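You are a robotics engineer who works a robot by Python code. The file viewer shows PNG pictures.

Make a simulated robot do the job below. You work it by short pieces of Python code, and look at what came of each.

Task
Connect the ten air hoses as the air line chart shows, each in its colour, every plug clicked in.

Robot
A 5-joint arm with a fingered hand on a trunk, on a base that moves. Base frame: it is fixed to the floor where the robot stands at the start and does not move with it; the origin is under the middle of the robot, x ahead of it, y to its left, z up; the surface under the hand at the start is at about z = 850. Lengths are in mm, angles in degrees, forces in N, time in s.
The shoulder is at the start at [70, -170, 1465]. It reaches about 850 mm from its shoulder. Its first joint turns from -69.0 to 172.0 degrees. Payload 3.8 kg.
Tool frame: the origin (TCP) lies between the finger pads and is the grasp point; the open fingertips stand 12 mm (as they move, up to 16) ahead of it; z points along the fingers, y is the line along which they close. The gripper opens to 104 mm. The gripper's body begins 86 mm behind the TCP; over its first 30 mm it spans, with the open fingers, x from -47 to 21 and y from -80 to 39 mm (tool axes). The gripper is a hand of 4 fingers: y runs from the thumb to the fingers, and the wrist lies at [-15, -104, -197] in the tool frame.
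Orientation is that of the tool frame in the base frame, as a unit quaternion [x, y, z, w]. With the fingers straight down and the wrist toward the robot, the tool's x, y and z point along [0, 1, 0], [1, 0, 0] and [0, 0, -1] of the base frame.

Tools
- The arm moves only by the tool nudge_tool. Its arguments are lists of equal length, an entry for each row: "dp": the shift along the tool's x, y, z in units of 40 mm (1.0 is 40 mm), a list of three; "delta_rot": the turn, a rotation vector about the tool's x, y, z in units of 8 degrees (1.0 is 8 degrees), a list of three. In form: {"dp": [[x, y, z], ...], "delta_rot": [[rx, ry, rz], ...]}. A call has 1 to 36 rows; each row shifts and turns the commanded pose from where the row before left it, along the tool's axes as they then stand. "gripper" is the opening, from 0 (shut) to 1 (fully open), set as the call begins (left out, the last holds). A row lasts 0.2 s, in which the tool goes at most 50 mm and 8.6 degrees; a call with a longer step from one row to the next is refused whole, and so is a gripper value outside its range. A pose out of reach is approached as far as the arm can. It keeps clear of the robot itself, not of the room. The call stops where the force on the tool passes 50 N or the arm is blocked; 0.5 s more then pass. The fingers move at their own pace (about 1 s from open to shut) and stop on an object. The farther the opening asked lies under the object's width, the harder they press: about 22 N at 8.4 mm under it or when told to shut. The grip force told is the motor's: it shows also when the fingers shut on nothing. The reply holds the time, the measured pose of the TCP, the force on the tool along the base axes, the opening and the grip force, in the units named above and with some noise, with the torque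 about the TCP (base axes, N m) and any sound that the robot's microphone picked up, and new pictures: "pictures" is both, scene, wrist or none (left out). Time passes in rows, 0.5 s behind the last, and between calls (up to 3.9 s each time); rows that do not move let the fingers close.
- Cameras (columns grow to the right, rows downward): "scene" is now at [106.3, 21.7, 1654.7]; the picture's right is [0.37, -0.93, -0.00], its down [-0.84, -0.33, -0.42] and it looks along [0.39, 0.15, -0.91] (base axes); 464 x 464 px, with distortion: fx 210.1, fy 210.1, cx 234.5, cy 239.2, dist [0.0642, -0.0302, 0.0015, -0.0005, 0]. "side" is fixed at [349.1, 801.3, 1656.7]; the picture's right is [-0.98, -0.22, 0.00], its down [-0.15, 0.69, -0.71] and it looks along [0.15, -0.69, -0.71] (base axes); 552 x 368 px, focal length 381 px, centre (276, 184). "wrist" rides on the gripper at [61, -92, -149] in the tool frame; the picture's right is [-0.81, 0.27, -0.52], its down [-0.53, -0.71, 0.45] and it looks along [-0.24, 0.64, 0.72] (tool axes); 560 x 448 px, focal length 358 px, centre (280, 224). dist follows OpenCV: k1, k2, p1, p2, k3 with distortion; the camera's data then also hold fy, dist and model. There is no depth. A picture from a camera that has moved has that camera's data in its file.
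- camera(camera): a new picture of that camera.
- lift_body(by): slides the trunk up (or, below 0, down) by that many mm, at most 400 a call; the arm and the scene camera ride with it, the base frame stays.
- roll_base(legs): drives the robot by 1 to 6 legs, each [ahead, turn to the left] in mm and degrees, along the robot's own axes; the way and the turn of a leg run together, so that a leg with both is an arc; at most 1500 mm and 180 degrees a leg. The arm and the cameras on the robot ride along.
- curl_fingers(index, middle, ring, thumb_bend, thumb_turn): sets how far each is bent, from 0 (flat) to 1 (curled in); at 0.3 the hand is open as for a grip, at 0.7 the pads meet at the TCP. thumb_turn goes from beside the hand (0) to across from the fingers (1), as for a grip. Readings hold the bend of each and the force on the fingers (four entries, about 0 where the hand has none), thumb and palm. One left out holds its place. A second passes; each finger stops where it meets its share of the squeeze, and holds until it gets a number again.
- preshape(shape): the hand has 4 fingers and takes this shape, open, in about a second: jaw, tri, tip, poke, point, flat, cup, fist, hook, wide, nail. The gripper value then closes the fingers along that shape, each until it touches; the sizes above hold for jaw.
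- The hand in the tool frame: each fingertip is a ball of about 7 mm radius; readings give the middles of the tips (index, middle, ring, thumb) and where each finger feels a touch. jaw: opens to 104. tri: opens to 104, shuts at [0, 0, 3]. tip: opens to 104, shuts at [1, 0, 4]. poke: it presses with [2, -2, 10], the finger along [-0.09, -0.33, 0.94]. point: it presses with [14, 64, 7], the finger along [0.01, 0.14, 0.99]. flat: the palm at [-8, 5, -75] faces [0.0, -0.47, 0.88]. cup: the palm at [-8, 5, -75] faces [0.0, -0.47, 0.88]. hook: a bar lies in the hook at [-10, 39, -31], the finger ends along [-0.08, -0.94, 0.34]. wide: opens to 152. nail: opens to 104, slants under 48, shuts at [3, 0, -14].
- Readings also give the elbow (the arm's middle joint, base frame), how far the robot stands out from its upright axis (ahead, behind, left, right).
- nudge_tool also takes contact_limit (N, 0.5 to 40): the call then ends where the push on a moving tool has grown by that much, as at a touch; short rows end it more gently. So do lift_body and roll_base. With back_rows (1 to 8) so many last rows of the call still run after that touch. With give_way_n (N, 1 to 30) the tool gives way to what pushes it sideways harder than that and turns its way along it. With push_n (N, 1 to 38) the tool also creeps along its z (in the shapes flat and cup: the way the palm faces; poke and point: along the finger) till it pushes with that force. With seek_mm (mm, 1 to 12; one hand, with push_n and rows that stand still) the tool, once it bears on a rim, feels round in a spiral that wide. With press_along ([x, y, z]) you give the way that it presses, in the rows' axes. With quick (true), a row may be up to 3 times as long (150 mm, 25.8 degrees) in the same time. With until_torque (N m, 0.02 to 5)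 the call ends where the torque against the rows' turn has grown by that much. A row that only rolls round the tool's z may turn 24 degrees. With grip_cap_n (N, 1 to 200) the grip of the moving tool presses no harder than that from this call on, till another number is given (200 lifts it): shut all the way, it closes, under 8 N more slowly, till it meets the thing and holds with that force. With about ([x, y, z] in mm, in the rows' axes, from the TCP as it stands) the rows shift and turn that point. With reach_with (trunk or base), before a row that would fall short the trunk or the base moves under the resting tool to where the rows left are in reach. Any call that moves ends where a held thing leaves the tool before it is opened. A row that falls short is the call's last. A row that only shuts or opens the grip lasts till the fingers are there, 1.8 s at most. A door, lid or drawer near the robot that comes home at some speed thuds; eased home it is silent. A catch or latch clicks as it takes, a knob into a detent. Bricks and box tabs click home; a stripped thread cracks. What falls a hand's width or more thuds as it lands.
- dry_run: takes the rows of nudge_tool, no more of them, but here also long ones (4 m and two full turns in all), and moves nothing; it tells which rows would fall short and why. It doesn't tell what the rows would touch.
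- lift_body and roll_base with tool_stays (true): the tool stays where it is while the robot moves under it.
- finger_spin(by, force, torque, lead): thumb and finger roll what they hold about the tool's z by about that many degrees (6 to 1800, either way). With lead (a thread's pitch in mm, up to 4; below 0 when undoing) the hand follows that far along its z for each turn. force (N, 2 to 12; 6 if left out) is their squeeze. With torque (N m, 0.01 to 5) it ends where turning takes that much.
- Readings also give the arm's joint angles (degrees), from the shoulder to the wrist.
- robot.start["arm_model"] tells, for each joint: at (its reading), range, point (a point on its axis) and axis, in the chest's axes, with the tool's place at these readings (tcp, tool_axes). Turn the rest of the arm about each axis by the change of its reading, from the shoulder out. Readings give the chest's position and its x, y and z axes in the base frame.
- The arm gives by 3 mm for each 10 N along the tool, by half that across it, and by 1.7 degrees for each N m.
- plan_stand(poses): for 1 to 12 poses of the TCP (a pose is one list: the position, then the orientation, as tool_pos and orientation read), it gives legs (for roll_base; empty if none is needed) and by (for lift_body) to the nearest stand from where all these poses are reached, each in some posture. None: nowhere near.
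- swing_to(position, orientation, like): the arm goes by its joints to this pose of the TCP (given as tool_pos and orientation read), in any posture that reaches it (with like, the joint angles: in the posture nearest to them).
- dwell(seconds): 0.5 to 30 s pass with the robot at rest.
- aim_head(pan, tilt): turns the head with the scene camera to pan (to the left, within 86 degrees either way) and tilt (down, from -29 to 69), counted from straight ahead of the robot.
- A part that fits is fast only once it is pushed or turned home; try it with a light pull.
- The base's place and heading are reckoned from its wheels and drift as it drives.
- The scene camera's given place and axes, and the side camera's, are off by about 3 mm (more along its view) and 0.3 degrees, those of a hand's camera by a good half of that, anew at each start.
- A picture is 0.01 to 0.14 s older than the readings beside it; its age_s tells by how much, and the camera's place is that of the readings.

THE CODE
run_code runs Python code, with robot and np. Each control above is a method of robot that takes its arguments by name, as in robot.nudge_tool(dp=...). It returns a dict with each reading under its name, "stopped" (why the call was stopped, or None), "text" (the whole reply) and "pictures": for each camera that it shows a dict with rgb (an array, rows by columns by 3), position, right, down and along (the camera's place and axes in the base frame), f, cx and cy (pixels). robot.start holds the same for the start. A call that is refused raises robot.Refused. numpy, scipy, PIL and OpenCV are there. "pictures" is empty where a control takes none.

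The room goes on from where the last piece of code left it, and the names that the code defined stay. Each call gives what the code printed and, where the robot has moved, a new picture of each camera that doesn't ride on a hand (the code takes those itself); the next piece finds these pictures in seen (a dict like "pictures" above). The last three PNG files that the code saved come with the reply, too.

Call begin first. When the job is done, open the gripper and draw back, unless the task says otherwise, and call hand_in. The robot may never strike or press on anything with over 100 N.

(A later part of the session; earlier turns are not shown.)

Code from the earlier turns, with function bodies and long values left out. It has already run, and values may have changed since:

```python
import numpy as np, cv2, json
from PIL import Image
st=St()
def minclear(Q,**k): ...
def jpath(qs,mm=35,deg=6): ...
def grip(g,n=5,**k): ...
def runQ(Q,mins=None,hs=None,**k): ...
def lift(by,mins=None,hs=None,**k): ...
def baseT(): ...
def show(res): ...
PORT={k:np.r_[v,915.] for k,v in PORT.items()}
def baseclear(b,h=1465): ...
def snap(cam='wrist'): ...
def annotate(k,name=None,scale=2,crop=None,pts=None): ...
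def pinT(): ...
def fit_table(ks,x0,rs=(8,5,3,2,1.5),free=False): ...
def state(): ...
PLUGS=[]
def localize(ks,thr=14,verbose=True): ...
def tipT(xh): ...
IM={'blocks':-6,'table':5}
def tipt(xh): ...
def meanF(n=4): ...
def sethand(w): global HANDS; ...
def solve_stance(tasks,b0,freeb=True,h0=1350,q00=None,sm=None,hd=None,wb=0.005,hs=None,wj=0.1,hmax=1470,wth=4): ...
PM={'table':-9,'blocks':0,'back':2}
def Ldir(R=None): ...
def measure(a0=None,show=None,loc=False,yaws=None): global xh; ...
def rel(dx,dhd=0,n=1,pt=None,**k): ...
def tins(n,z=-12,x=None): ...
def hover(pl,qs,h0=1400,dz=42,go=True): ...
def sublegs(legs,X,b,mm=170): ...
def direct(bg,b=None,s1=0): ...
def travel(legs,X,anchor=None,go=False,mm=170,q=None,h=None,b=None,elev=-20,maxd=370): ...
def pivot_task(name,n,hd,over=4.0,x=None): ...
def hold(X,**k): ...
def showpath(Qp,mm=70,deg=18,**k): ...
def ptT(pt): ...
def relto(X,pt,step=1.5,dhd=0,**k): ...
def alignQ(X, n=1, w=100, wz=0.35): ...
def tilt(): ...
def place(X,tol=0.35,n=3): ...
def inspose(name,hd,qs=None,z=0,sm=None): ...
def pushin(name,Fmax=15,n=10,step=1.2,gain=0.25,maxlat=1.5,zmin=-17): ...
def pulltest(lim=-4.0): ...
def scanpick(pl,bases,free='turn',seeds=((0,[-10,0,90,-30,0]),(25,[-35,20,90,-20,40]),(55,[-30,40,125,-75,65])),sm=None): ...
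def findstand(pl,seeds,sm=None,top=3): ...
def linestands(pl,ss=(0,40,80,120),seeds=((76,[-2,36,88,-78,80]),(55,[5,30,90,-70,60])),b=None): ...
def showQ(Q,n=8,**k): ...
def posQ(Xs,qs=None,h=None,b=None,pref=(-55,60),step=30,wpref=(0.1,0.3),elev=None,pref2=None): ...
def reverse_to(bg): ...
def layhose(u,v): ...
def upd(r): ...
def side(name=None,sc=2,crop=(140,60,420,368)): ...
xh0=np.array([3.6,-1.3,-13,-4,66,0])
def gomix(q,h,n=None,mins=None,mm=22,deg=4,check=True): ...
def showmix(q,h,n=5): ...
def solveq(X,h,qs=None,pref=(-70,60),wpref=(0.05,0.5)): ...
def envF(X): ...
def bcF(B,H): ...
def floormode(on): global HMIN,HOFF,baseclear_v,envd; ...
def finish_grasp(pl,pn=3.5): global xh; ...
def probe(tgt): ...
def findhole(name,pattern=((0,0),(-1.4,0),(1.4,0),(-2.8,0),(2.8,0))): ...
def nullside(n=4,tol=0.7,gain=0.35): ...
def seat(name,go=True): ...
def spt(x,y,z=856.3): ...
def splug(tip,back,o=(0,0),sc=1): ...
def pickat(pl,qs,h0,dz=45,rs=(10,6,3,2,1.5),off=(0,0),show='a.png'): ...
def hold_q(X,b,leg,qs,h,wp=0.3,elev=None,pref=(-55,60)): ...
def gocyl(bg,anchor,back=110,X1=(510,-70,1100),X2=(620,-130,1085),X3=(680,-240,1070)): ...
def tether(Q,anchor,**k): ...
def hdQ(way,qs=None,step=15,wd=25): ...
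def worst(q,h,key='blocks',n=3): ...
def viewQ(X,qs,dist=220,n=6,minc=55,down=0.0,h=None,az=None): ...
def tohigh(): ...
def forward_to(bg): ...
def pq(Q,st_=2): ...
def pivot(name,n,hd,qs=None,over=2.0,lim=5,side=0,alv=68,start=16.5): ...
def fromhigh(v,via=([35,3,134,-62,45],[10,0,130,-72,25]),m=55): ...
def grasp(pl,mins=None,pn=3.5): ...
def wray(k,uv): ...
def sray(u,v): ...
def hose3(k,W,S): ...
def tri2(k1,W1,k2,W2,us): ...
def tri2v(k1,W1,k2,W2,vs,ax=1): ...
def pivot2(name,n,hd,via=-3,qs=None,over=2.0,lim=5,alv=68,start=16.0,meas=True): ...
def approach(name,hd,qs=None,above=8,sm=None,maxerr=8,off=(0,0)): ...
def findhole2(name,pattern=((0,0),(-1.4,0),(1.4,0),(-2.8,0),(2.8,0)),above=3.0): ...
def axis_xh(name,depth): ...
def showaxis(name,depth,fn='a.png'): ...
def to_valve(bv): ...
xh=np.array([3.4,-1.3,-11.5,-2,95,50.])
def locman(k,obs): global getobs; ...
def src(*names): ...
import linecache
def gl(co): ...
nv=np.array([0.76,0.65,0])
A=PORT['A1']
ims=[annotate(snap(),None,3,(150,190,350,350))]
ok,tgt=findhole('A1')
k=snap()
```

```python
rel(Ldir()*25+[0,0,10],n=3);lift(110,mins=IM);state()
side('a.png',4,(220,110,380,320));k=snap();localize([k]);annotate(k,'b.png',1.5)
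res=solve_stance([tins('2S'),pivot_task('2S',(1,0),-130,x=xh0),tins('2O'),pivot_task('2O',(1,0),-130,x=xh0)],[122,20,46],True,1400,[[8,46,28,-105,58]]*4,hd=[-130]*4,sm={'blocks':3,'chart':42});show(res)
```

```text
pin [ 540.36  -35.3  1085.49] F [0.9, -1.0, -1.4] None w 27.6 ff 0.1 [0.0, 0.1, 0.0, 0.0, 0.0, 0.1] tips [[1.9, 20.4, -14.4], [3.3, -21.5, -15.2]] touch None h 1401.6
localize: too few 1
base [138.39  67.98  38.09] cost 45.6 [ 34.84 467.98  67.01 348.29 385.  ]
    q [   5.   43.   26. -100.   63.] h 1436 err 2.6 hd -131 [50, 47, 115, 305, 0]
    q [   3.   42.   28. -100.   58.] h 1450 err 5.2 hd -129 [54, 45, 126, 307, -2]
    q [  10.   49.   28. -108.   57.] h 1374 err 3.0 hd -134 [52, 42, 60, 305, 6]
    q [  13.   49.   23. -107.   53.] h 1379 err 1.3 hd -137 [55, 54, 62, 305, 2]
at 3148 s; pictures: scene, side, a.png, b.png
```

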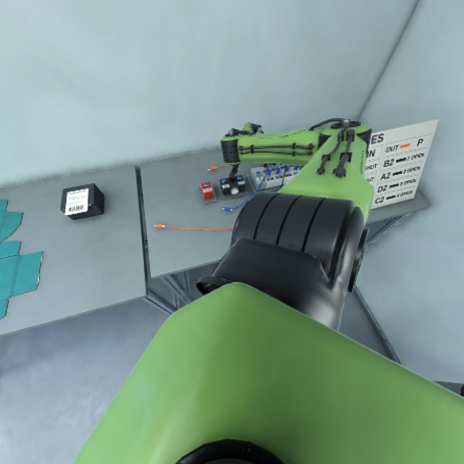

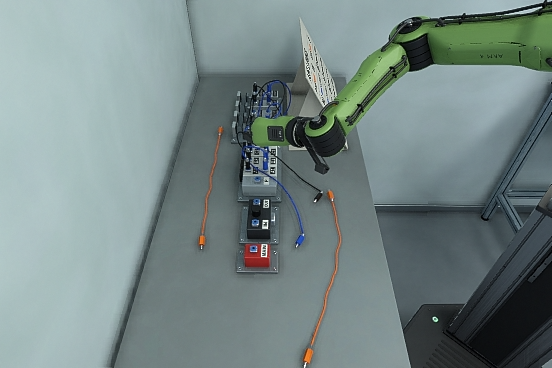

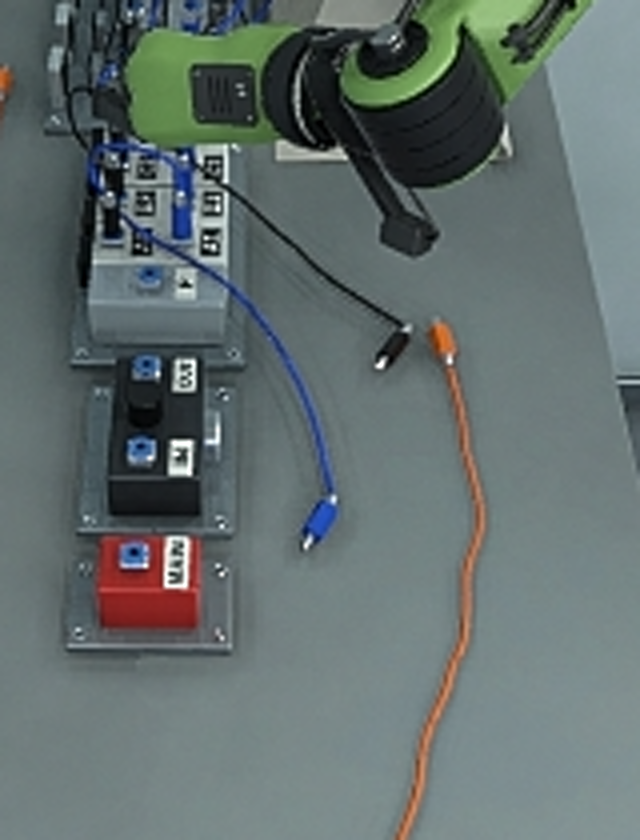

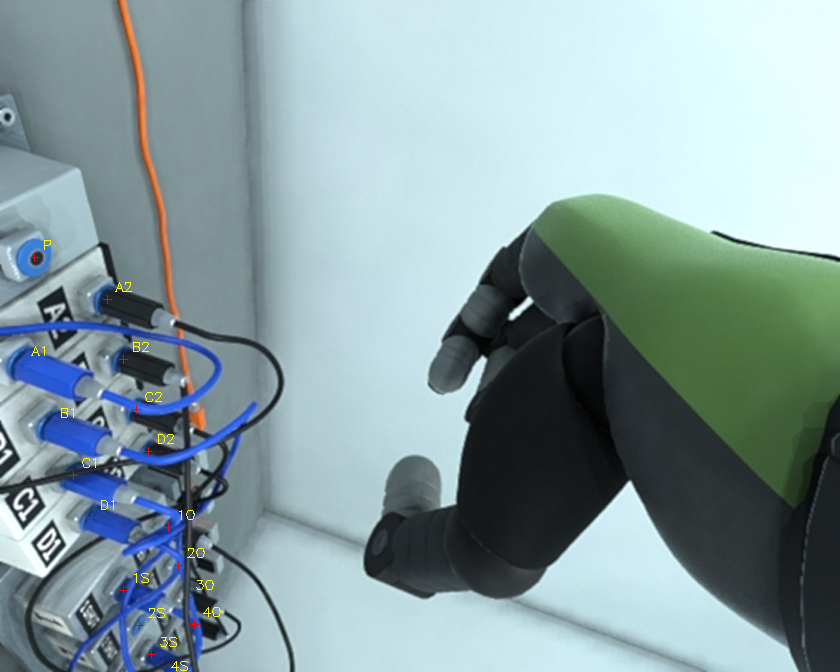

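```python
pl=splug((305,550),(334,495),(220,110),4);print(pl)
grip(0.215,4);sethand(22)
scanpick(pl,[baseT()[:2]],seeds=((46,[-20,40,90,-60,60]),(55,[-30,40,125,-75,65])))
q,h=hover(pl,[-20,40,90,-60,60],1340,go=False);showmix(q,h+50)
```

```text
[450.93 123.28  65.57]
[-174.  222.   44.] 0.0 [ -9.  37.  81. -62.  78.] 1414 0.0 -24 [-1, 290, 349, 679, 10] 136.0
[-174.  222.   44.] 0.0 [ -8.  36.  82. -63.  77.] 1408 0.0 -24 [-1, 288, 349, 678, 10] 136.0
final [-10.51  37.18  78.32 -58.5   81.  ] 1429 {'al': 90.0, 'tilt': 0.0, 'yaw': -0.1} {'table': -1, 'chart': 295, 'back': 349, 'right': 684, 'blocks': 10} err 0.0
[-21.  71.  92. -83.  34.] 1402 [ 540.  -35. 1086.] -42 [224, 203, 260, 609, 140]
[-19.  64.  90. -78.  43.] 1417 [ 527.  -22. 1042.] -41 [184, 220, 272, 614, 108]
[-17.  58.  87. -73.  53.] 1433 [ 511.    1. 1001.] -39 [142, 241, 287, 624, 88]
[-15.  51.  84. -68.  62.] 1448 [492.  32. 964.] -36 [105, 262, 306, 639, 50]
[-13.  44.  81. -63.  72.] 1463 [470.  73. 932.] -31 [73, 283, 328, 659, 33]
[-11.  37.  78. -59.  81.] 1479 [446. 121. 907.] -25 [48, 308, 354, 683, 28]
at 3149 s; pictures: scene, side
```

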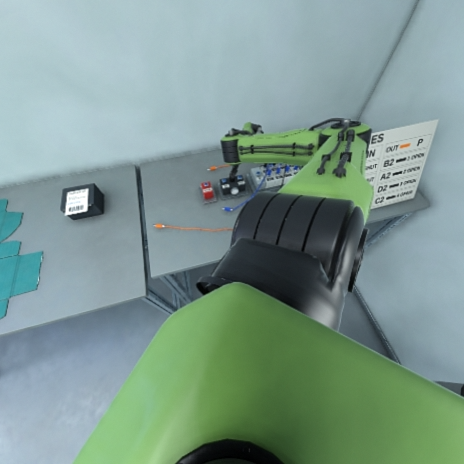

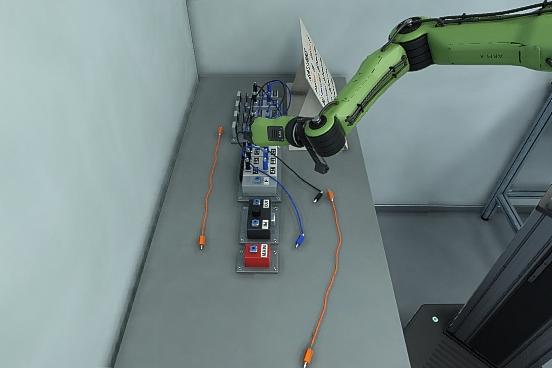

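```python
lift(h+50-st.cp[2]);P_=jpath([st.q,[-16,48,95,-70,65],q],22,4);print(minclear(P_));runQ(P_,mins={'blocks':20,'table':30});meanF(3)
k=snap();localize([k]);x,info,im=fit_table([k],pl,rs=(10,6,3,2,1.5));print(x,info['inl']);Image.fromarray(im).save('a.png');annotate(k,'b.png',1.5)
```

```text
{'table': 47, 'chart': 205, 'back': 260, 'right': 609, 'blocks': 28}
localize n 2 shift [-1.82 -0.11  0.11 -1.31] rms 0.1 dz -1.0
[449.9  123.43  63.08 856.29   0.02  -0.54] 0.92
at 3156 s; pictures: scene, side, a.png, b.png
```

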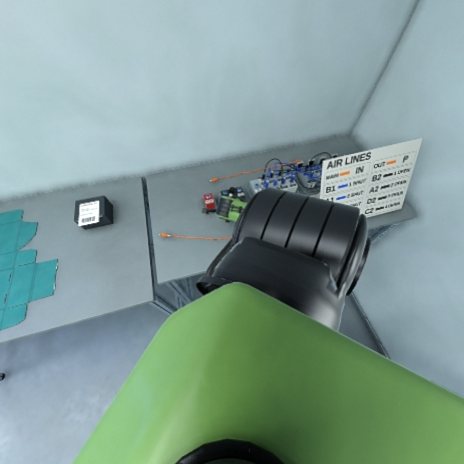

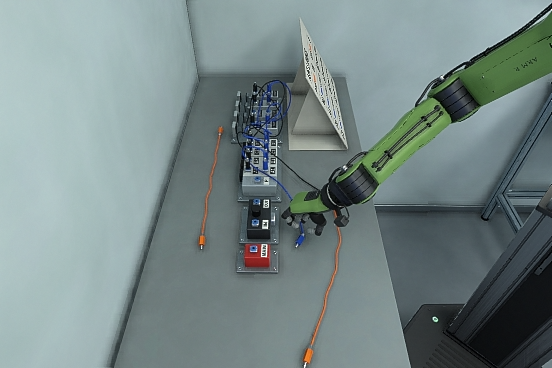

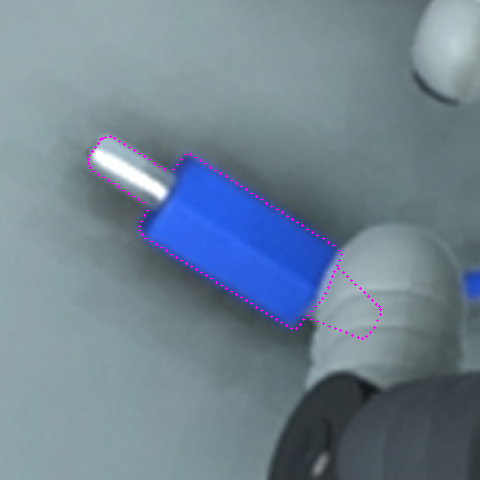

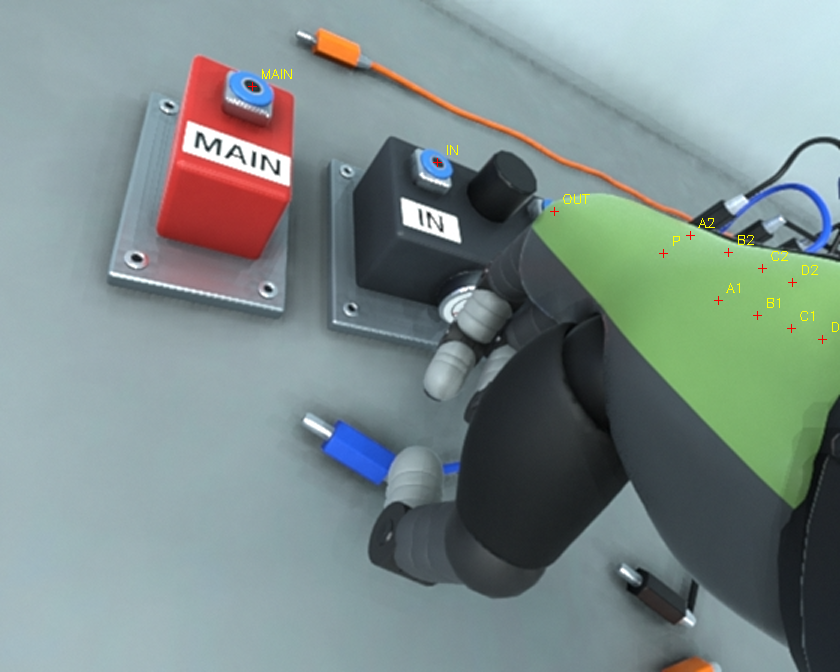

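```python
im=grasp(x[:3]);Image.fromarray(im).save('a.png');print(st.r['touch'])
```

```text
err [-0.39  0.03 -0.15] {'al': 89.5, 'tilt': 0.5, 'yaw': 1.0}
  pin [449.97 122.43 856.52] F [0.1, 0.1, -0.7] None w 22.7 ff 0.1 [0.3, 0.1, 0.0, 0.0, 0.0, 0.0] tips [[1.5, 18.2, -14.8], [1.9, -19.1, -14.9]] touch [[5.4, 14.4, -6.3], None, None, None] h 1445.4
  pin [450.14 122.48 856.96] F [-0.4, -0.8, 3.3] [-0.36, -0.74, 3.83] w 10.5 ff 4.7 [6.0, 0.0, 0.0, 0.0, 5.0, 0.0] tips [[3.1, 11.0, -14.2], [2.7, -13.3, -15.0]] touch [[5.0, 8.6, -12.5], None, None, [1.8, -8.4, -12.9]] h 1445.4
  pin [450.41 123.3  868.84] F [1.0, -0.6, -0.7] [0.14, -0.04, -0.39] w 8.7 ff 10.2 [8.0, 0.1, 0.1, 0.0, 7.7, 0.0] tips [[3.9, 9.3, -14.2], [3.6, -13.2, -15.3]] touch [[4.0, 6.0, -14.9], None, None, [3.0, -8.5, -14.2]] h 1458.4
[  2.35  -0.99 -11.53   1.85  92.57   0.73] 0.95
[[4.4, 5.6, -15.1], None, None, [2.5, -7.9, -14.1]]
at 3166 s; pictures: scene, side, a.png
```

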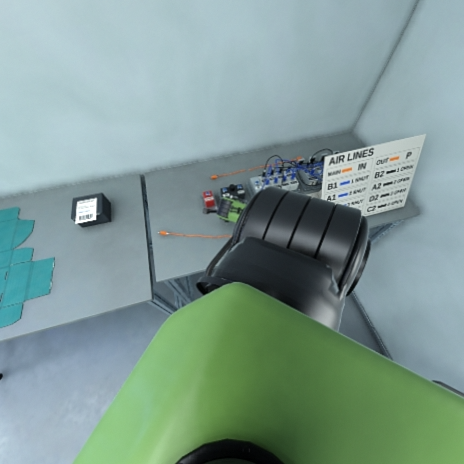

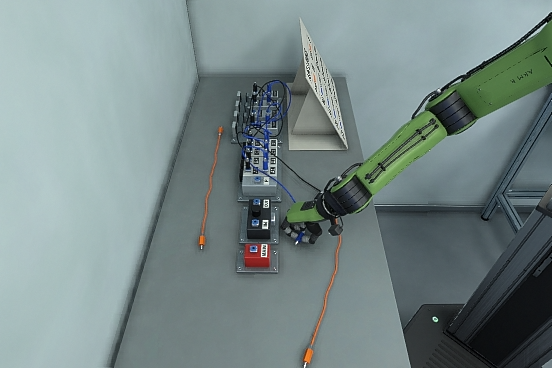

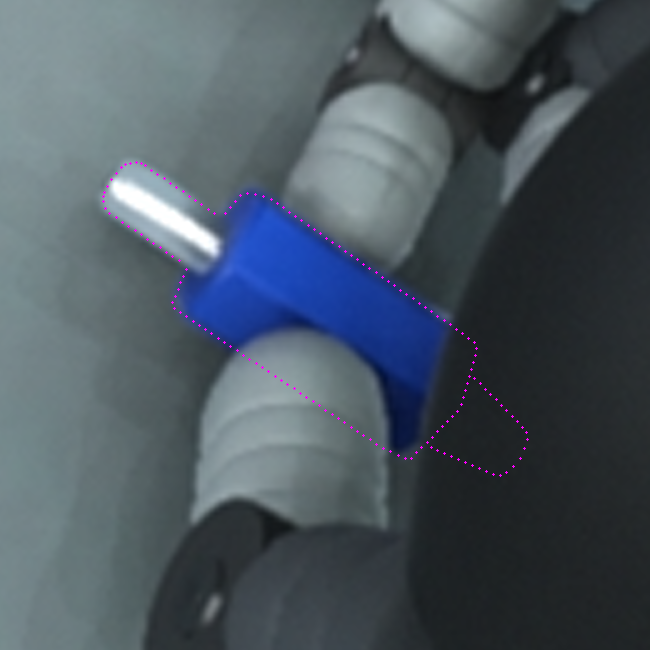

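```python
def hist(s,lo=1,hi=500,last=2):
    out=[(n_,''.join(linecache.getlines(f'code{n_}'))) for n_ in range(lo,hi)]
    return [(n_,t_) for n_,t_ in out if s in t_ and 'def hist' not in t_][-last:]
ii=[n_ for n_,t_ in hist('hdQ([',last=10)];print(ii)
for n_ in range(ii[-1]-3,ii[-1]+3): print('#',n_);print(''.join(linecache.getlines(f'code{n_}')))
for b0 in ([122,20,46],[130,60,42],[110,-10,50]):
    res=solve_stance([tins('2S'),pivot_task('2S',(1,0),-130,x=xh0)],b0,True,1400,[[8,46,28,-105,58]]*2,hd=[-130]*2,sm={'blocks':3,'chart':42});show(res)
```

```text
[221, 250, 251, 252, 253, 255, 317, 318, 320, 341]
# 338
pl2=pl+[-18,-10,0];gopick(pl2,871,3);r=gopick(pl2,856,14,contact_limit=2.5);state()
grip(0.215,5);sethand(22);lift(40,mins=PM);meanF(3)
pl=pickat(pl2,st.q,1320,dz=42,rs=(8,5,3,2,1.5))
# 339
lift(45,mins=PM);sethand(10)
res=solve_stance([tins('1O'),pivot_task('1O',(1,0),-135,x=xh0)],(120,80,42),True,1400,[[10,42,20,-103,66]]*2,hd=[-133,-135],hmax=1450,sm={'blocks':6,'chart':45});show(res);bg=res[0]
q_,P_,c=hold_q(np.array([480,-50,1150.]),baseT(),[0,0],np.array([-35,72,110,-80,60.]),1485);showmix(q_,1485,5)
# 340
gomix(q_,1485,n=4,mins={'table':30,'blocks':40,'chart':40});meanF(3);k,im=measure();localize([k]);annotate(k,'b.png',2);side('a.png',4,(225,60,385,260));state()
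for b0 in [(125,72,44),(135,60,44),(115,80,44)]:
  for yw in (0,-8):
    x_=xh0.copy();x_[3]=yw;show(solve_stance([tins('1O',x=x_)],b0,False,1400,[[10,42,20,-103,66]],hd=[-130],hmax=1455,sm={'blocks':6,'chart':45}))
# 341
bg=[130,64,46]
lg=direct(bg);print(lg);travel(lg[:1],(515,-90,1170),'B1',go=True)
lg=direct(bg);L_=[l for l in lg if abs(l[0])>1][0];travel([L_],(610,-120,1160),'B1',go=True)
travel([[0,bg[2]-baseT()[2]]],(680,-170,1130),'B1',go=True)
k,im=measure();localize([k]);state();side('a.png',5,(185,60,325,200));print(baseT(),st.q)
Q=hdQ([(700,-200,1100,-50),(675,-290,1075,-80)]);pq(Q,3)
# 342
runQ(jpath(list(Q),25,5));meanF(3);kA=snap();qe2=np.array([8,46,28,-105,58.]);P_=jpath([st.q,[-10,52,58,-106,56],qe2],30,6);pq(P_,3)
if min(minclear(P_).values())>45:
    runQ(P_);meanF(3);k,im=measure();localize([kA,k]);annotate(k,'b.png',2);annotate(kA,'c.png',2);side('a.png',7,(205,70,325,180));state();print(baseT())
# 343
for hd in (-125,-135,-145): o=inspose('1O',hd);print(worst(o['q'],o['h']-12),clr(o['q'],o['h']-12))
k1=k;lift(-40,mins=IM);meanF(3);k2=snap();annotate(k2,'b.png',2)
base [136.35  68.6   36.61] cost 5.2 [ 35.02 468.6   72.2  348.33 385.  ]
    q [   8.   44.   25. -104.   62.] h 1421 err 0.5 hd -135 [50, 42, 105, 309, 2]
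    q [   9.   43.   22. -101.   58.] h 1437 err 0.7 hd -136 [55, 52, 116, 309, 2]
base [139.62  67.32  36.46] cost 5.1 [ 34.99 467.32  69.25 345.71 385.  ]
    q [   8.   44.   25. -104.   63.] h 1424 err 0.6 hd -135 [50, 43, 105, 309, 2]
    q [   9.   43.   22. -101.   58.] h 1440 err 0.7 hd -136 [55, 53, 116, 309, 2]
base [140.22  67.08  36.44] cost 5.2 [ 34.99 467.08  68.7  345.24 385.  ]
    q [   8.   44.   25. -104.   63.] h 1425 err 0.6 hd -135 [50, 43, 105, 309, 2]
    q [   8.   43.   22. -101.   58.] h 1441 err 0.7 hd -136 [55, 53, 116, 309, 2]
at 3166 s; pictures: none, as the robot has not moved
```

```python
lift(1485-st.cp[2],mins=PM);sethand(10)
for b0 in [(130,64,40),(130,64,37),(130,40,42),(125,20,44),(120,70,38)]:
  print(b0,baseclear(np.array(b0,float),1400).round())
  for yw in (0,-8):
    x_=xh0.copy();x_[3]=yw;r_=solve_stance([tins('2S',x=x_)],b0,False,1400,[[10,42,20,-103,66]],hd=[-133],hmax=1455,sm={'blocks':3,'chart':42});o=r_[1][0];print('  ',yw,o['q'].round(),round(o['h']),round(o['err'],1),round(o['hd']),list(o['cl'].values()))
q_,P_,c=hold_q(np.array([480,-50,1150.]),baseT(),[0,0],np.array([-35,72,110,-80,60.]),1485);showmix(q_,1485,5)
```

```text
(130, 64, 40) [ 42. 464.  71. 321. 320.]
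   0 [ 13.  45.  10. -93.  59.] 1434 0.4 -134 [57, 67, 109, 310, 3]
   -8 [  10.   45.   17. -102.   65.] 1412 0.8 -136 [43, 60, 102, 309, 2]
(130, 64, 37) [ 42. 464.  78. 318. 320.]
   0 [  11.   44.   21. -100.   59.] 1430 0.3 -135 [57, 52, 108, 310, 3]
   -8 [  13.   46.   20. -108.   65.] 1393 2.2 -142 [44, 42, 93, 307, 2]
(130, 40, 42) [ 64. 440.  67. 306. 320.]
   0 [ 12.  42.  10. -91.  61.] 1454 1.5 -132 [57, 67, 114, 310, 1]
   -8 [  12.   44.   12. -100.   67.] 1425 0.6 -137 [43, 67, 101, 309, 2]
(125, 20, 44) [ 84. 420.  68. 297. 320.]
   0 [ 12.  42.  10. -92.  62.] 1455 5.6 -130 [53, 69, 114, 310, 1]
   -8 [ 13.  43.  10. -99.  68.] 1433 1.2 -135 [44, 68, 104, 309, 2]
(120, 70, 38) [ 40. 470.  86. 329. 320.]
   0 [ 12.  46.  18. -98.  57.] 1418 0.3 -135 [57, 57, 108, 310, 3]
   -8 [  12.   48.   20. -108.   63.] 1382 1.4 -141 [44, 42, 95, 308, 2]
[ -8.  36.  73. -54.  81.] 1481 [451. 124. 895.] -22 [36, 309, 352, 693, 20]
[-16.  45.  79. -61.  77.] 1482 [460.  44. 939.] -33 [80, 252, 341, 645, 49]
[-23.  54.  86. -68.  72.] 1482 [468. -13. 993.] -39 [133, 207, 333, 611, 93]
[-31.  64.  92. -74.  68.] 1483 [ 473.  -47. 1049.] -41 [190, 180, 328, 590, 117]
[-38.  73.  98. -81.  63.] 1484 [ 477.  -58. 1102.] -41 [243, 171, 325, 586, 160]
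[-46.  82. 104. -88.  59.] 1485 [ 477.  -52. 1148.] -38 [274, 176, 328, 596, 203]
at 3167 s; pictures: scene, side
```

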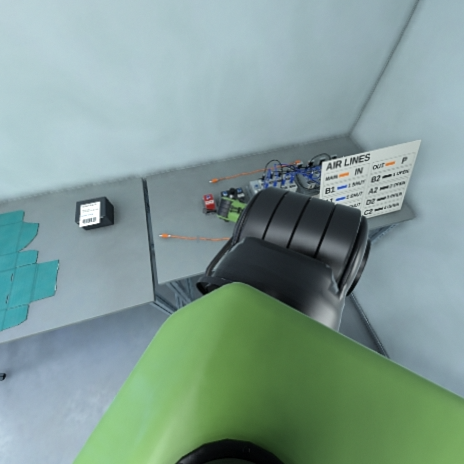

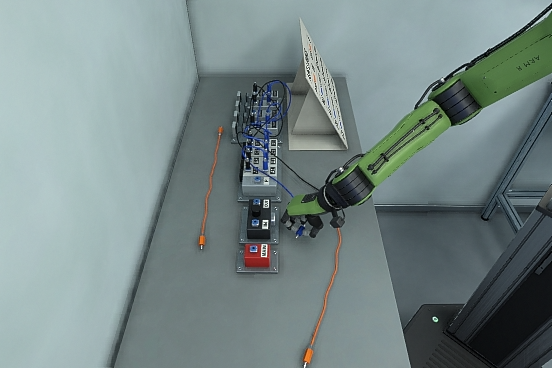

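```python
Q=posQ([(448,100,1020),(465,20,1120)],pref=(-82,62));print(minclear(Q),Q[-1].round());runQ(jpath(list(Q)+[q_],25,5))
meanF(3);k,im=measure();localize([k]);annotate(k,'b.png',2);side('a.png',4,(225,60,385,260));state()
```

```text
{'table': 36, 'chart': 246, 'back': 339, 'right': 592, 'blocks': 20} [-33.  71. 109. -88.  62.]
  xh [  2.28  -1.2  -11.02   3.58  85.94   4.21] inl 0.56 133 [0.   0.04] tip [27.17  0.37 -9.25]
localize: too few 0
  pin [ 477.83  -52.8  1146.07] F [-0.5, 0.5, -0.2] [-0.05, -0.31, -0.1] w 8.0 ff 9.6 [8.7, 0.0, 0.0, 0.1, 8.7, 0.0] tips [[3.9, 9.3, -14.2], [2.9, -14.4, -14.8]] touch [[3.8, 6.9, -14.8], None, None, [2.9, -8.1, -14.3]] h 1486.6
at 3174 s; pictures: scene, side, b.png, a.png
```

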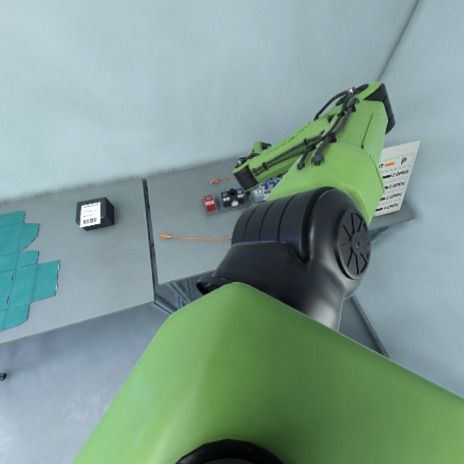

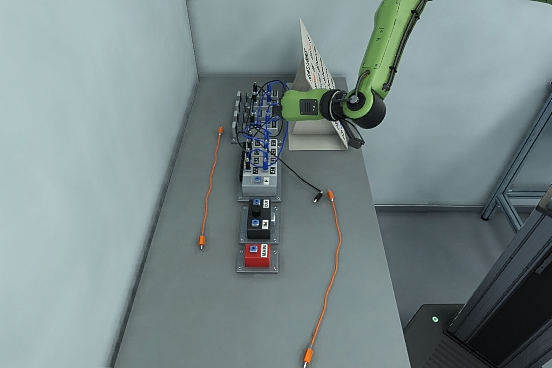

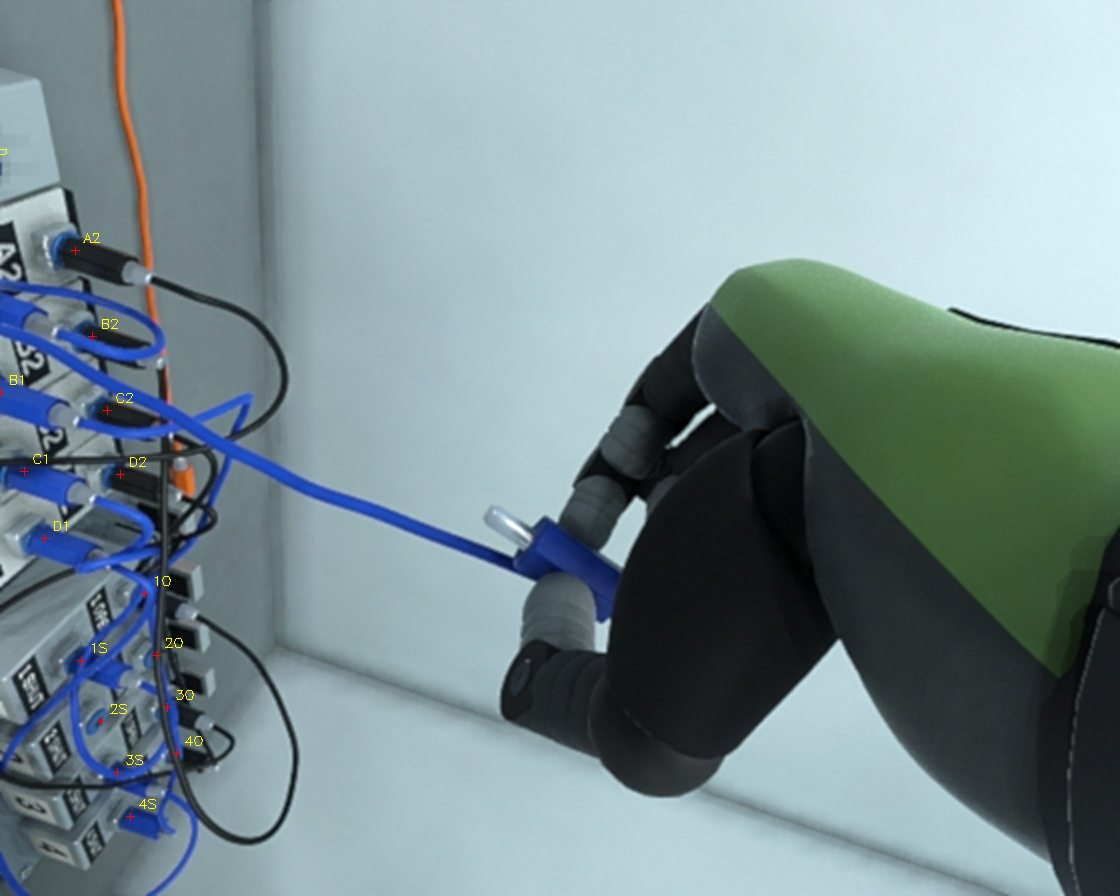

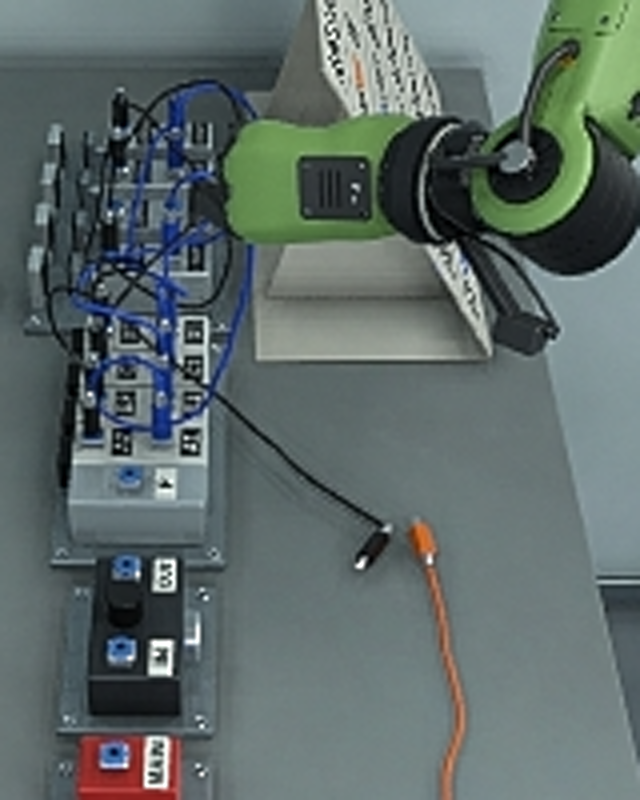

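```python
ims=[]
for X in [(490,20,1185),(540,45,1200),(590,20,1215)]:
    q1,P1,c=hold_q(np.array(X,float),baseT(),[0,0],st.q.copy(),st.cp[2]);print(q1.round(),P1[0].round(),round(c))
    runQ(jpath([st.q,q1],15,4),contact_limit=3);print(st.r['stopped'],pinT(),meanF(3),st.r['width']);ims.append(side(None,4,(225,60,345,220)))
    if st.r['stopped']: break
Image.fromarray(np.hstack(ims)).save('a.png');k=snap();annotate(k,'b.png',1.5)
```

```text
[-45.  89. 112. -89.  59.] [ 492.   21. 1183.] 249
None [ 488.53   17.41 1181.23] [ 0.04 -0.12 -0.11] 8.0
[-44.  94. 107. -79.  59.] [ 542.   46. 1199.] 262
None [ 534.84   44.82 1197.99] [-0.32  0.06  0.02] 8.1
[-42.  94.  96. -69.  60.] [ 591.   20. 1214.] 224
None [ 586.64   18.41 1213.36] [-0.09 -0.07 -0.23] 8.1
at 3186 s; pictures: scene, side, a.png, b.png
```

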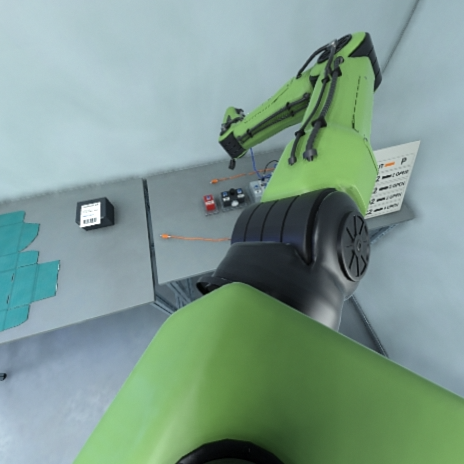

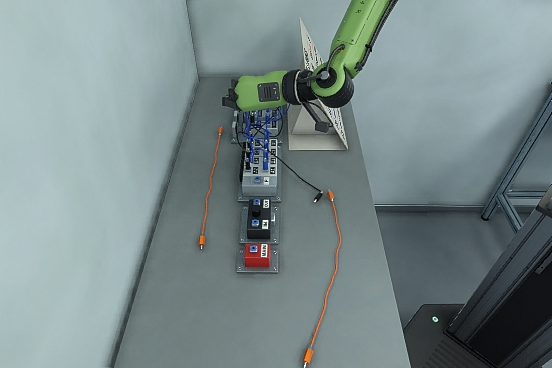

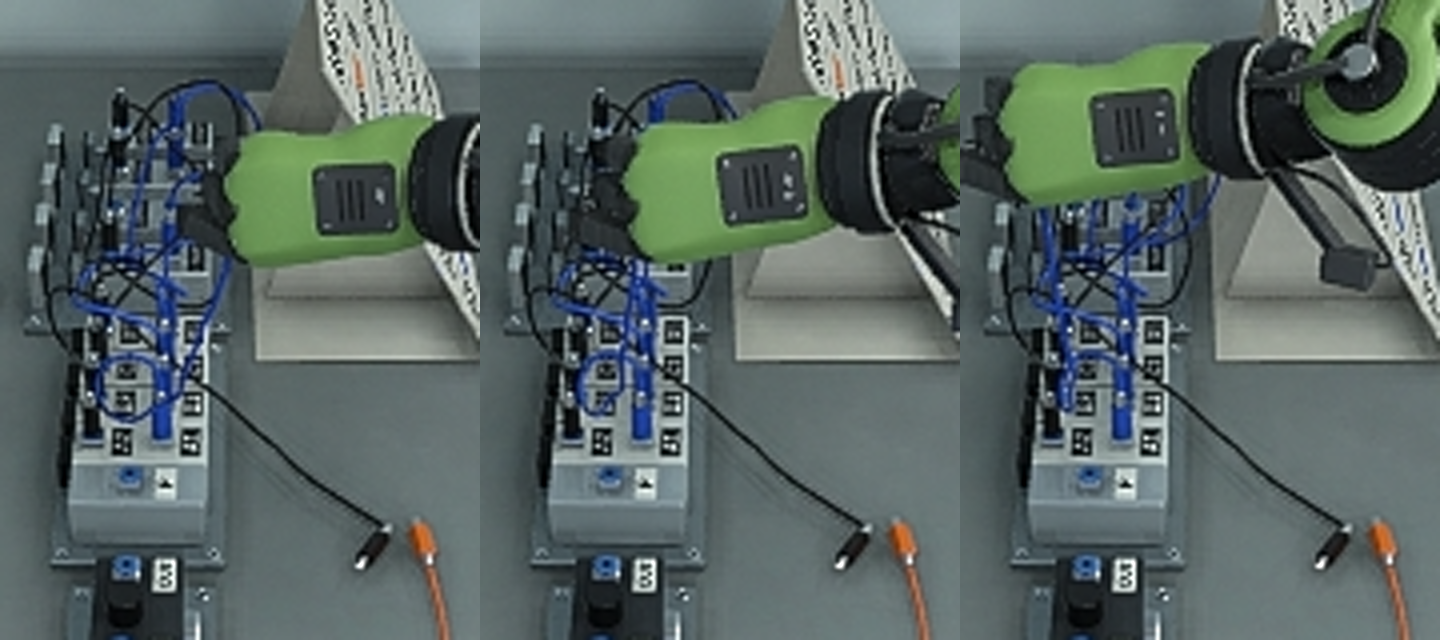

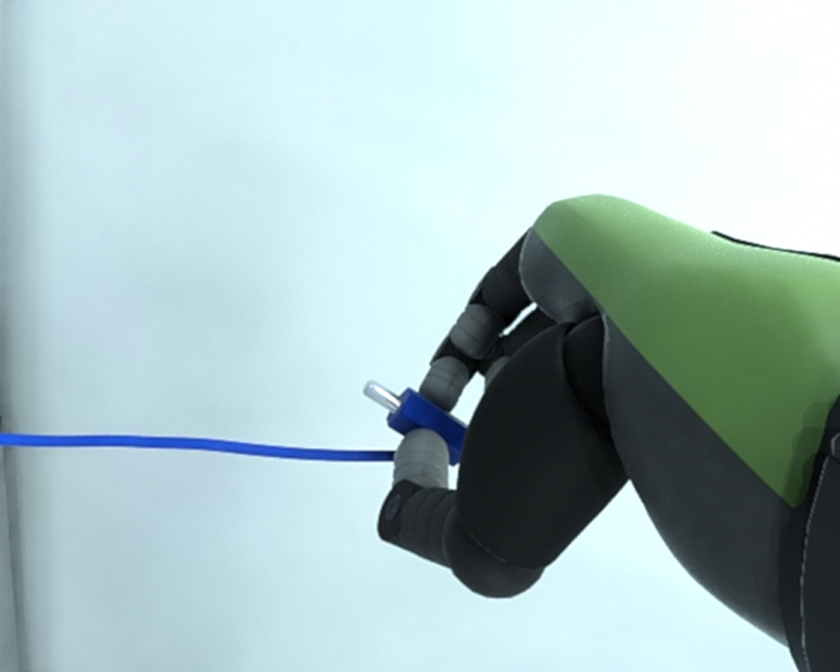

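```python
bg=[130,62,39];lg=direct(bg);print(lg)
q1,b1=travel(lg[:1],(570,-90,1200),'A1')
q1,b1=travel(lg[1:2],(620,-130,1180),'A1',q=q1,b=b1)
q1,b1=travel(lg[2:],(680,-170,1140),'A1',q=q1,b=b1)
```

```text
[[0.0, -73.95528698430317], [344.6641807544499, 0.0], [0.0, 66.3713072332331]]
[  0. -11.] [-45.  93.  91. -66.  60.] [ 596.  -20. 1199.] [ 539. -157. 1199.] clr 117 tether 269 base 138
[  0. -11.] [ -8.  68.  91. -52.  60.] [ 595.  -20. 1200.] [ 538. -157. 1200.] clr 116 tether 269 base 138
[  0. -11.] [ 15.  46.  87. -53.  60.] [ 595.  -20. 1200.] [ 538. -157. 1200.] clr 125 tether 269 base 138
[  0. -11.] [ 28.  29.  81. -54.  60.] [ 595.  -20. 1200.] [ 538. -157. 1200.] clr 114 tether 269 base 138
[  0. -11.] [ 39.  14.  71. -54.  60.] [ 595.  -20. 1200.] [ 538. -157. 1200.] clr 105 tether 269 base 138
[  0. -11.] [ 48.   1.  57. -53.  60.] [ 595.  -20. 1200.] [ 538. -157. 1200.] clr 97 tether 269 base 138
[  0. -11.] [ 63.  -8.  30. -49.  60.] [ 590.  -41. 1200.] [ 530. -177. 1200.] clr 85 tether 269 base 138
[115.   0.] [ 62.  -8.  26. -39.  59.] [ 535. -178. 1179.] [ 637. -230. 1179.] clr 71 tether 287 base 88
[115.   0.] [ 65.  -8.  31. -85.  58.] [ 539. -194. 1175.] [ 641. -247. 1175.] clr 79 tether 293 base 50
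[115.   0.] [  68.   -8.   24. -108.   53.] [ 548. -212. 1167.] [ 650. -265. 1167.] clr 81 tether 301 base 43
[ 0. 13.] [ 30.  -8.  89. -96.  57.] [ 642. -269. 1135.] [ 704. -142. 1135.] clr 82 tether 277 base 44
[ 0. 13.] [  5.   3. 112. -60.  60.] [ 650. -232. 1140.] [ 703. -105. 1140.] clr 62 tether 262 base 44
[ 0. 13.] [ -5.  26. 118. -56.  60.] [ 650. -232. 1140.] [ 703. -105. 1140.] clr 60 tether 262 base 44
[ 0. 13.] [-22.  57. 124. -58.  60.] [ 650. -232. 1140.] [ 703. -105. 1140.] clr 107 tether 262 base 44
[ 0. 13.] [-45.  86. 127. -76.  59.] [ 652. -232. 1138.] [ 705. -104. 1138.] clr 110 tether 261 base 44
at 3186 s; pictures: none, as the robot has not moved
```

```python
travel(lg[:1],(570,-90,1200),'A1',go=True)
lg=direct(bg);print(lg);L_=[l for l in lg if abs(l[0])>1][0]
if abs(lg[0][0])<1 and abs(lg[0][1])>1.5: travel(lg[:1],(570,-120,1195),'A1',go=True)
travel([L_],(620,-125,1175),'A1',go=True)
travel([[0,bg[2]-baseT()[2]]],(680,-170,1135),'A1',go=True)
k,im=measure();localize([k]);state();side('a.png',5,(185,60,325,200));print(baseT(),st.q)
Q=hdQ([(700,-200,1100,-50),(675,-290,1075,-80)]);pq(Q,3)
```

```text
base [-177.84  221.45  -27.52] {'pin': [524.2, -178.8, 1196.3], 'elev': 12, 'azim': 23, 'hd': -17} [9.7, 9.5] 6.7
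[[346.6878371735768, 0.0], [0.0, 66.38280834303765]]
  base [129.04  61.82 -27.42] {'pin': [642.1, -265.2, 1161.2], 'elev': -28, 'azim': 42, 'hd': 149} [9.7, 9.7] 6.8
  base [130.03  61.05  38.48] {'pin': [702.2, -97.5, 1131.9], 'elev': -71, 'azim': 130, 'hd': -8} [10.1, 10.0] 6.5
  xh [  1.46  -1.61 -10.72   4.79  88.91  60.54] inl 0.83 134 [-0.    0.27] tip [ 26.37   0.48 -10.25]
localize: too few 0
  pin [ 701.89  -97.86 1131.99] F [0.2, 0.3, 0.7] [-0.05, 0.18, 0.7] w 6.5 ff 10.0 [10.0, 0.0, 0.1, 0.0, 10.0, 0.0] tips [[4.5, 8.8, -13.9], [2.6, -12.7, -15.0]] touch [[2.1, 4.3, -12.0], None, None, [2.1, -8.1, -14.0]] h 1486.2
[130.03  61.05  38.48] [-43.3  83.8 126.4 -72.1  56.2]
[-43.  84. 126. -72.  56.] [ 702.  -98. 1132.] -8 [273, 197, 114, 388, 196]
[-37.  74. 124. -80.  57.] [ 701. -126. 1123.] -19 [265, 172, 107, 378, 184]
[-33.  67. 120. -87.  57.] [ 701. -154. 1114.] -31 [256, 151, 102, 381, 176]
[-28.  63. 115. -93.  57.] [ 700. -181. 1106.] -42 [247, 137, 100, 389, 166]
[-25.  60. 110. -98.  57.] [ 697. -211. 1097.] -53 [238, 122, 101, 396, 158]
[ -23.   58.  103. -102.   57.] [ 688. -245. 1087.] -64 [229, 111, 105, 403, 146]
[ -20.   56.   95. -106.   56.] [ 678. -279. 1078.] -75 [220, 101, 107, 411, 140]
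[ -19.   55.   92. -106.   56.] [ 675. -290. 1075.] -79 [217, 98, 108, 415, 137]
at 3237 s; pictures: scene, side, a.png
```

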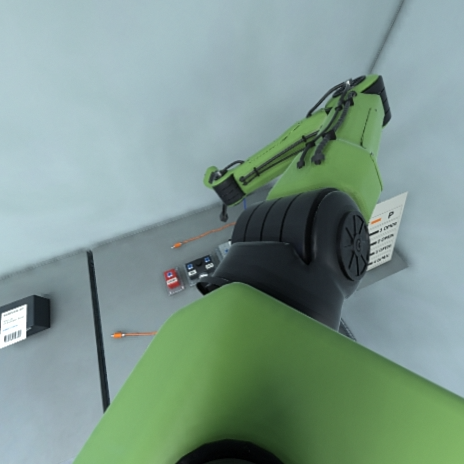

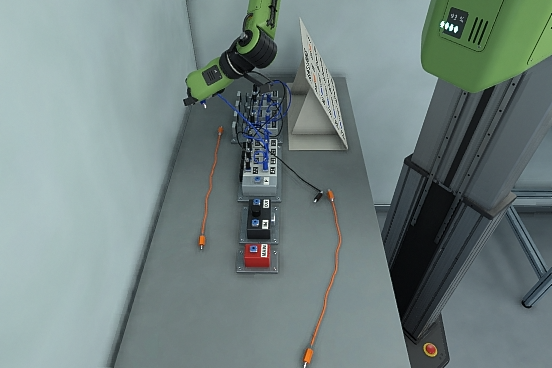

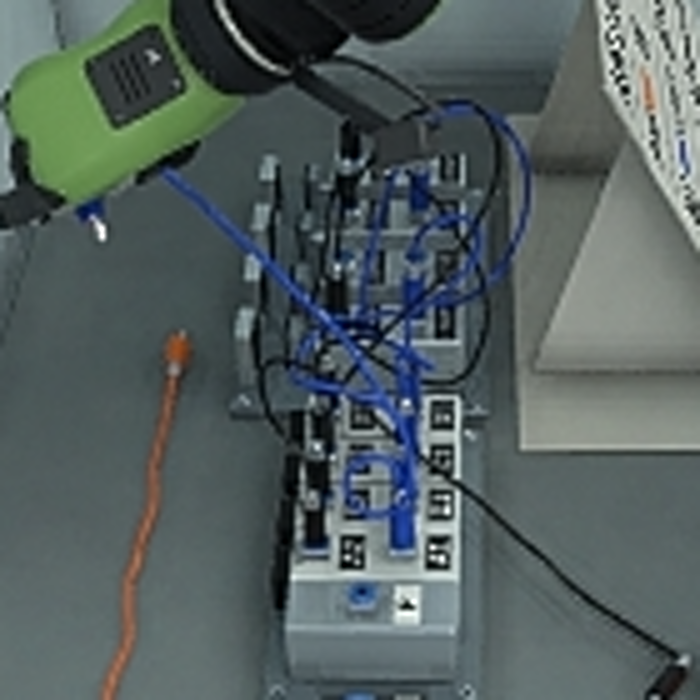

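```python
ims=[];qkeep=st.q.copy()
for X in [(690,-95,1200),(675,-95,1240),(665,-95,1265)]:
    q1,P1,c=hold_q(np.array(X,float),baseT(),[0,0],st.q.copy(),st.cp[2]);print(q1.round(),P1[0].round(),round(c))
    if c<45: break
    runQ(jpath([st.q,q1],10,4),contact_limit=2);print(st.r['stopped'],pinT(),meanF(3),st.r['width'],st.r['touch']);ims.append(side(None,6,(215,90,295,190)))
    if st.r['stopped'] or np.linalg.norm(meanF(3))>1.2: break
Image.fromarray(np.hstack(ims)).save('a.png')
```

```text
[-45.  94. 136. -90.  58.] [ 697.  -95. 1196.] 121
None [ 691.2   -92.4  1195.06] [-0.47  0.14 -0.24] 6.5 [[0.9, 5.2, -10.6], None, None, [0.8, -7.8, -14.8]]
[-43.  96. 138. -97.  56.] [ 701.  -98. 1228.] 116
None [ 698.66  -97.01 1227.44] [-0.38 -0.32 -0.68] 6.6 [[3.0, 4.6, -13.1], None, None, [2.2, -7.8, -13.3]]
[ -33.   87.  138. -102.   54.] [ 708. -103. 1248.] 104
None [ 704.37 -101.35 1245.67] [-0.03 -0.01 -0.71] 6.5 [[4.4, 5.1, -13.5], None, None, [3.3, -8.6, -13.9]]
at 3249 s; pictures: scene, side, a.png
```

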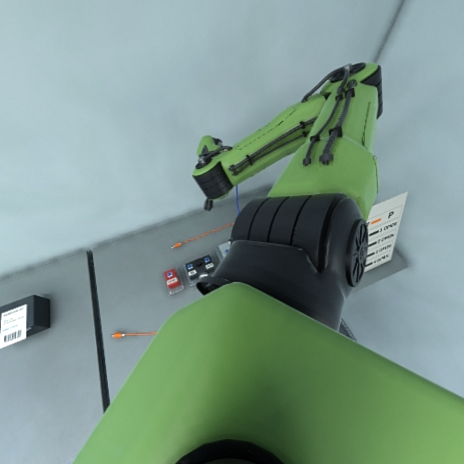

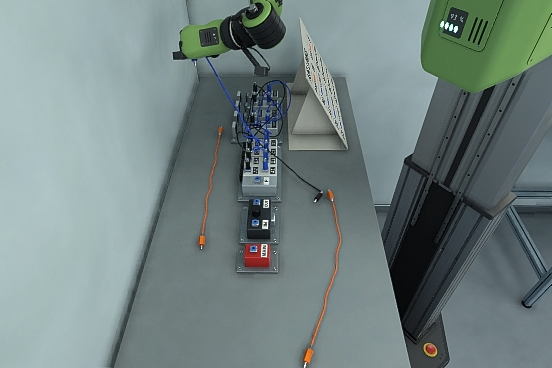

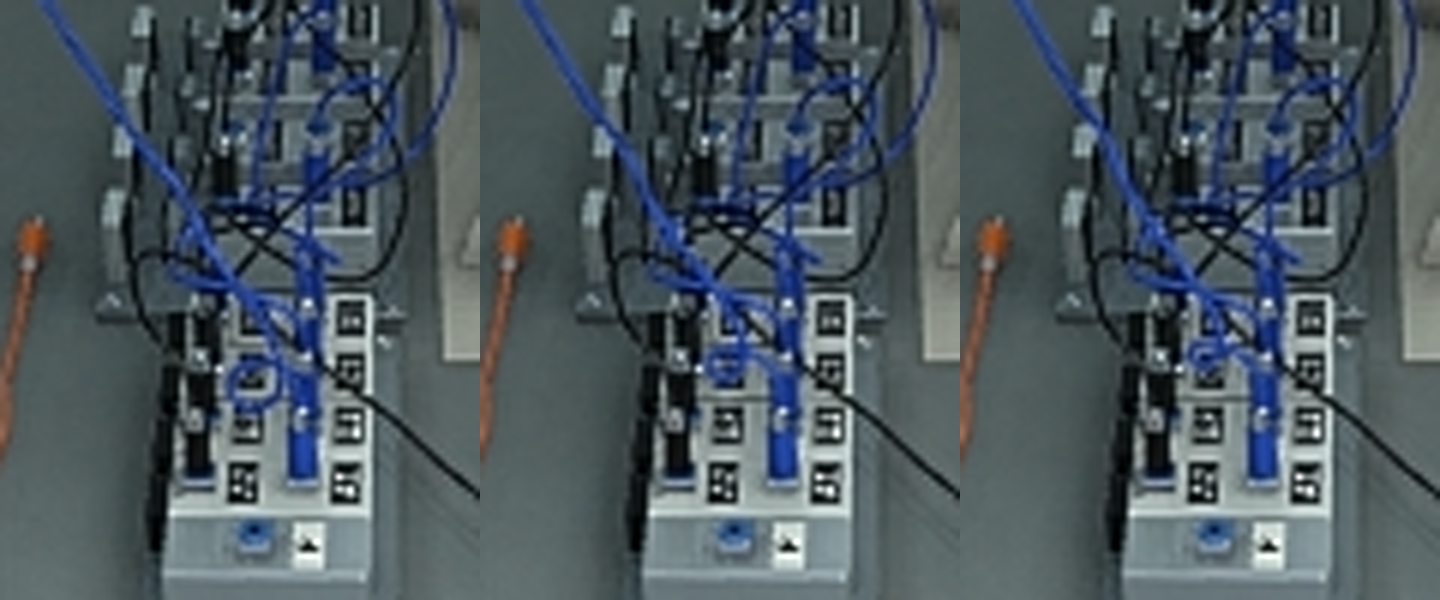

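```python
ims=[]
for X in [(700,-60,1190),(690,30,1180),(675,110,1165),(665,165,1150),(660,195,1145)]:
    q1,P1,c=hold_q(np.array(X,float),baseT(),[0,0],st.q.copy(),st.cp[2]);print(q1.round(),P1[0].round(),round(c),round(np.linalg.norm(P1[0]-PORT['A1']-[0,0,36])))
    if c<45: break
    runQ(jpath([st.q,q1],12,4),contact_limit=2);print(st.r['stopped'],pinT(),meanF(3),st.r['width'],st.r['touch']);ims.append(side(None,4,(190,100,295,230)))
    if st.r['stopped'] or np.linalg.norm(meanF(3))>1.2: break
Image.fromarray(np.hstack(ims[-4:])).save('a.png')
```

```text
[-43.  94. 134. -79.  59.] [ 705.  -59. 1187.] 115 291
None [ 700.31  -58.91 1185.64] [ 0.4   0.01 -0.21] 6.1 [[3.2, 5.2, -13.1], None, None, [2.3, -8.6, -14.7]]
[-40.  97. 132. -51.  60.] [ 694.   31. 1178.] 126 301
None [ 687.38   32.85 1176.26] [0.06 0.01 0.15] 6.1 [[3.2, 4.8, -12.8], None, None, [1.8, -8.3, -14.4]]
[-22.  49. 129. -43.  60.] [ 676.  110. 1164.] 91 324
None [ 671.17  112.5  1165.02] [ 0.17  0.07 -0.43] 5.9 [[3.4, 4.0, -12.8], None, None, [2.7, -7.2, -14.1]]
[-13.  26. 126. -51.  60.] [ 666.  165. 1150.] 64 349
None [ 659.09  167.92 1148.26] [-0.27  0.05 -0.12] 5.9 [[2.6, 5.0, -13.3], None, None, [3.2, -8.1, -13.8]]
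[-10.  18. 125. -54.  60.] [ 660.  195. 1145.] 95 367
None [ 654.2   197.72 1143.02] [ 0.28 -0.02 -0.33] 5.9 [[2.6, 4.6, -12.9], None, None, [2.8, -7.4, -13.4]]
at 3273 s; pictures: scene, side, a.png
```

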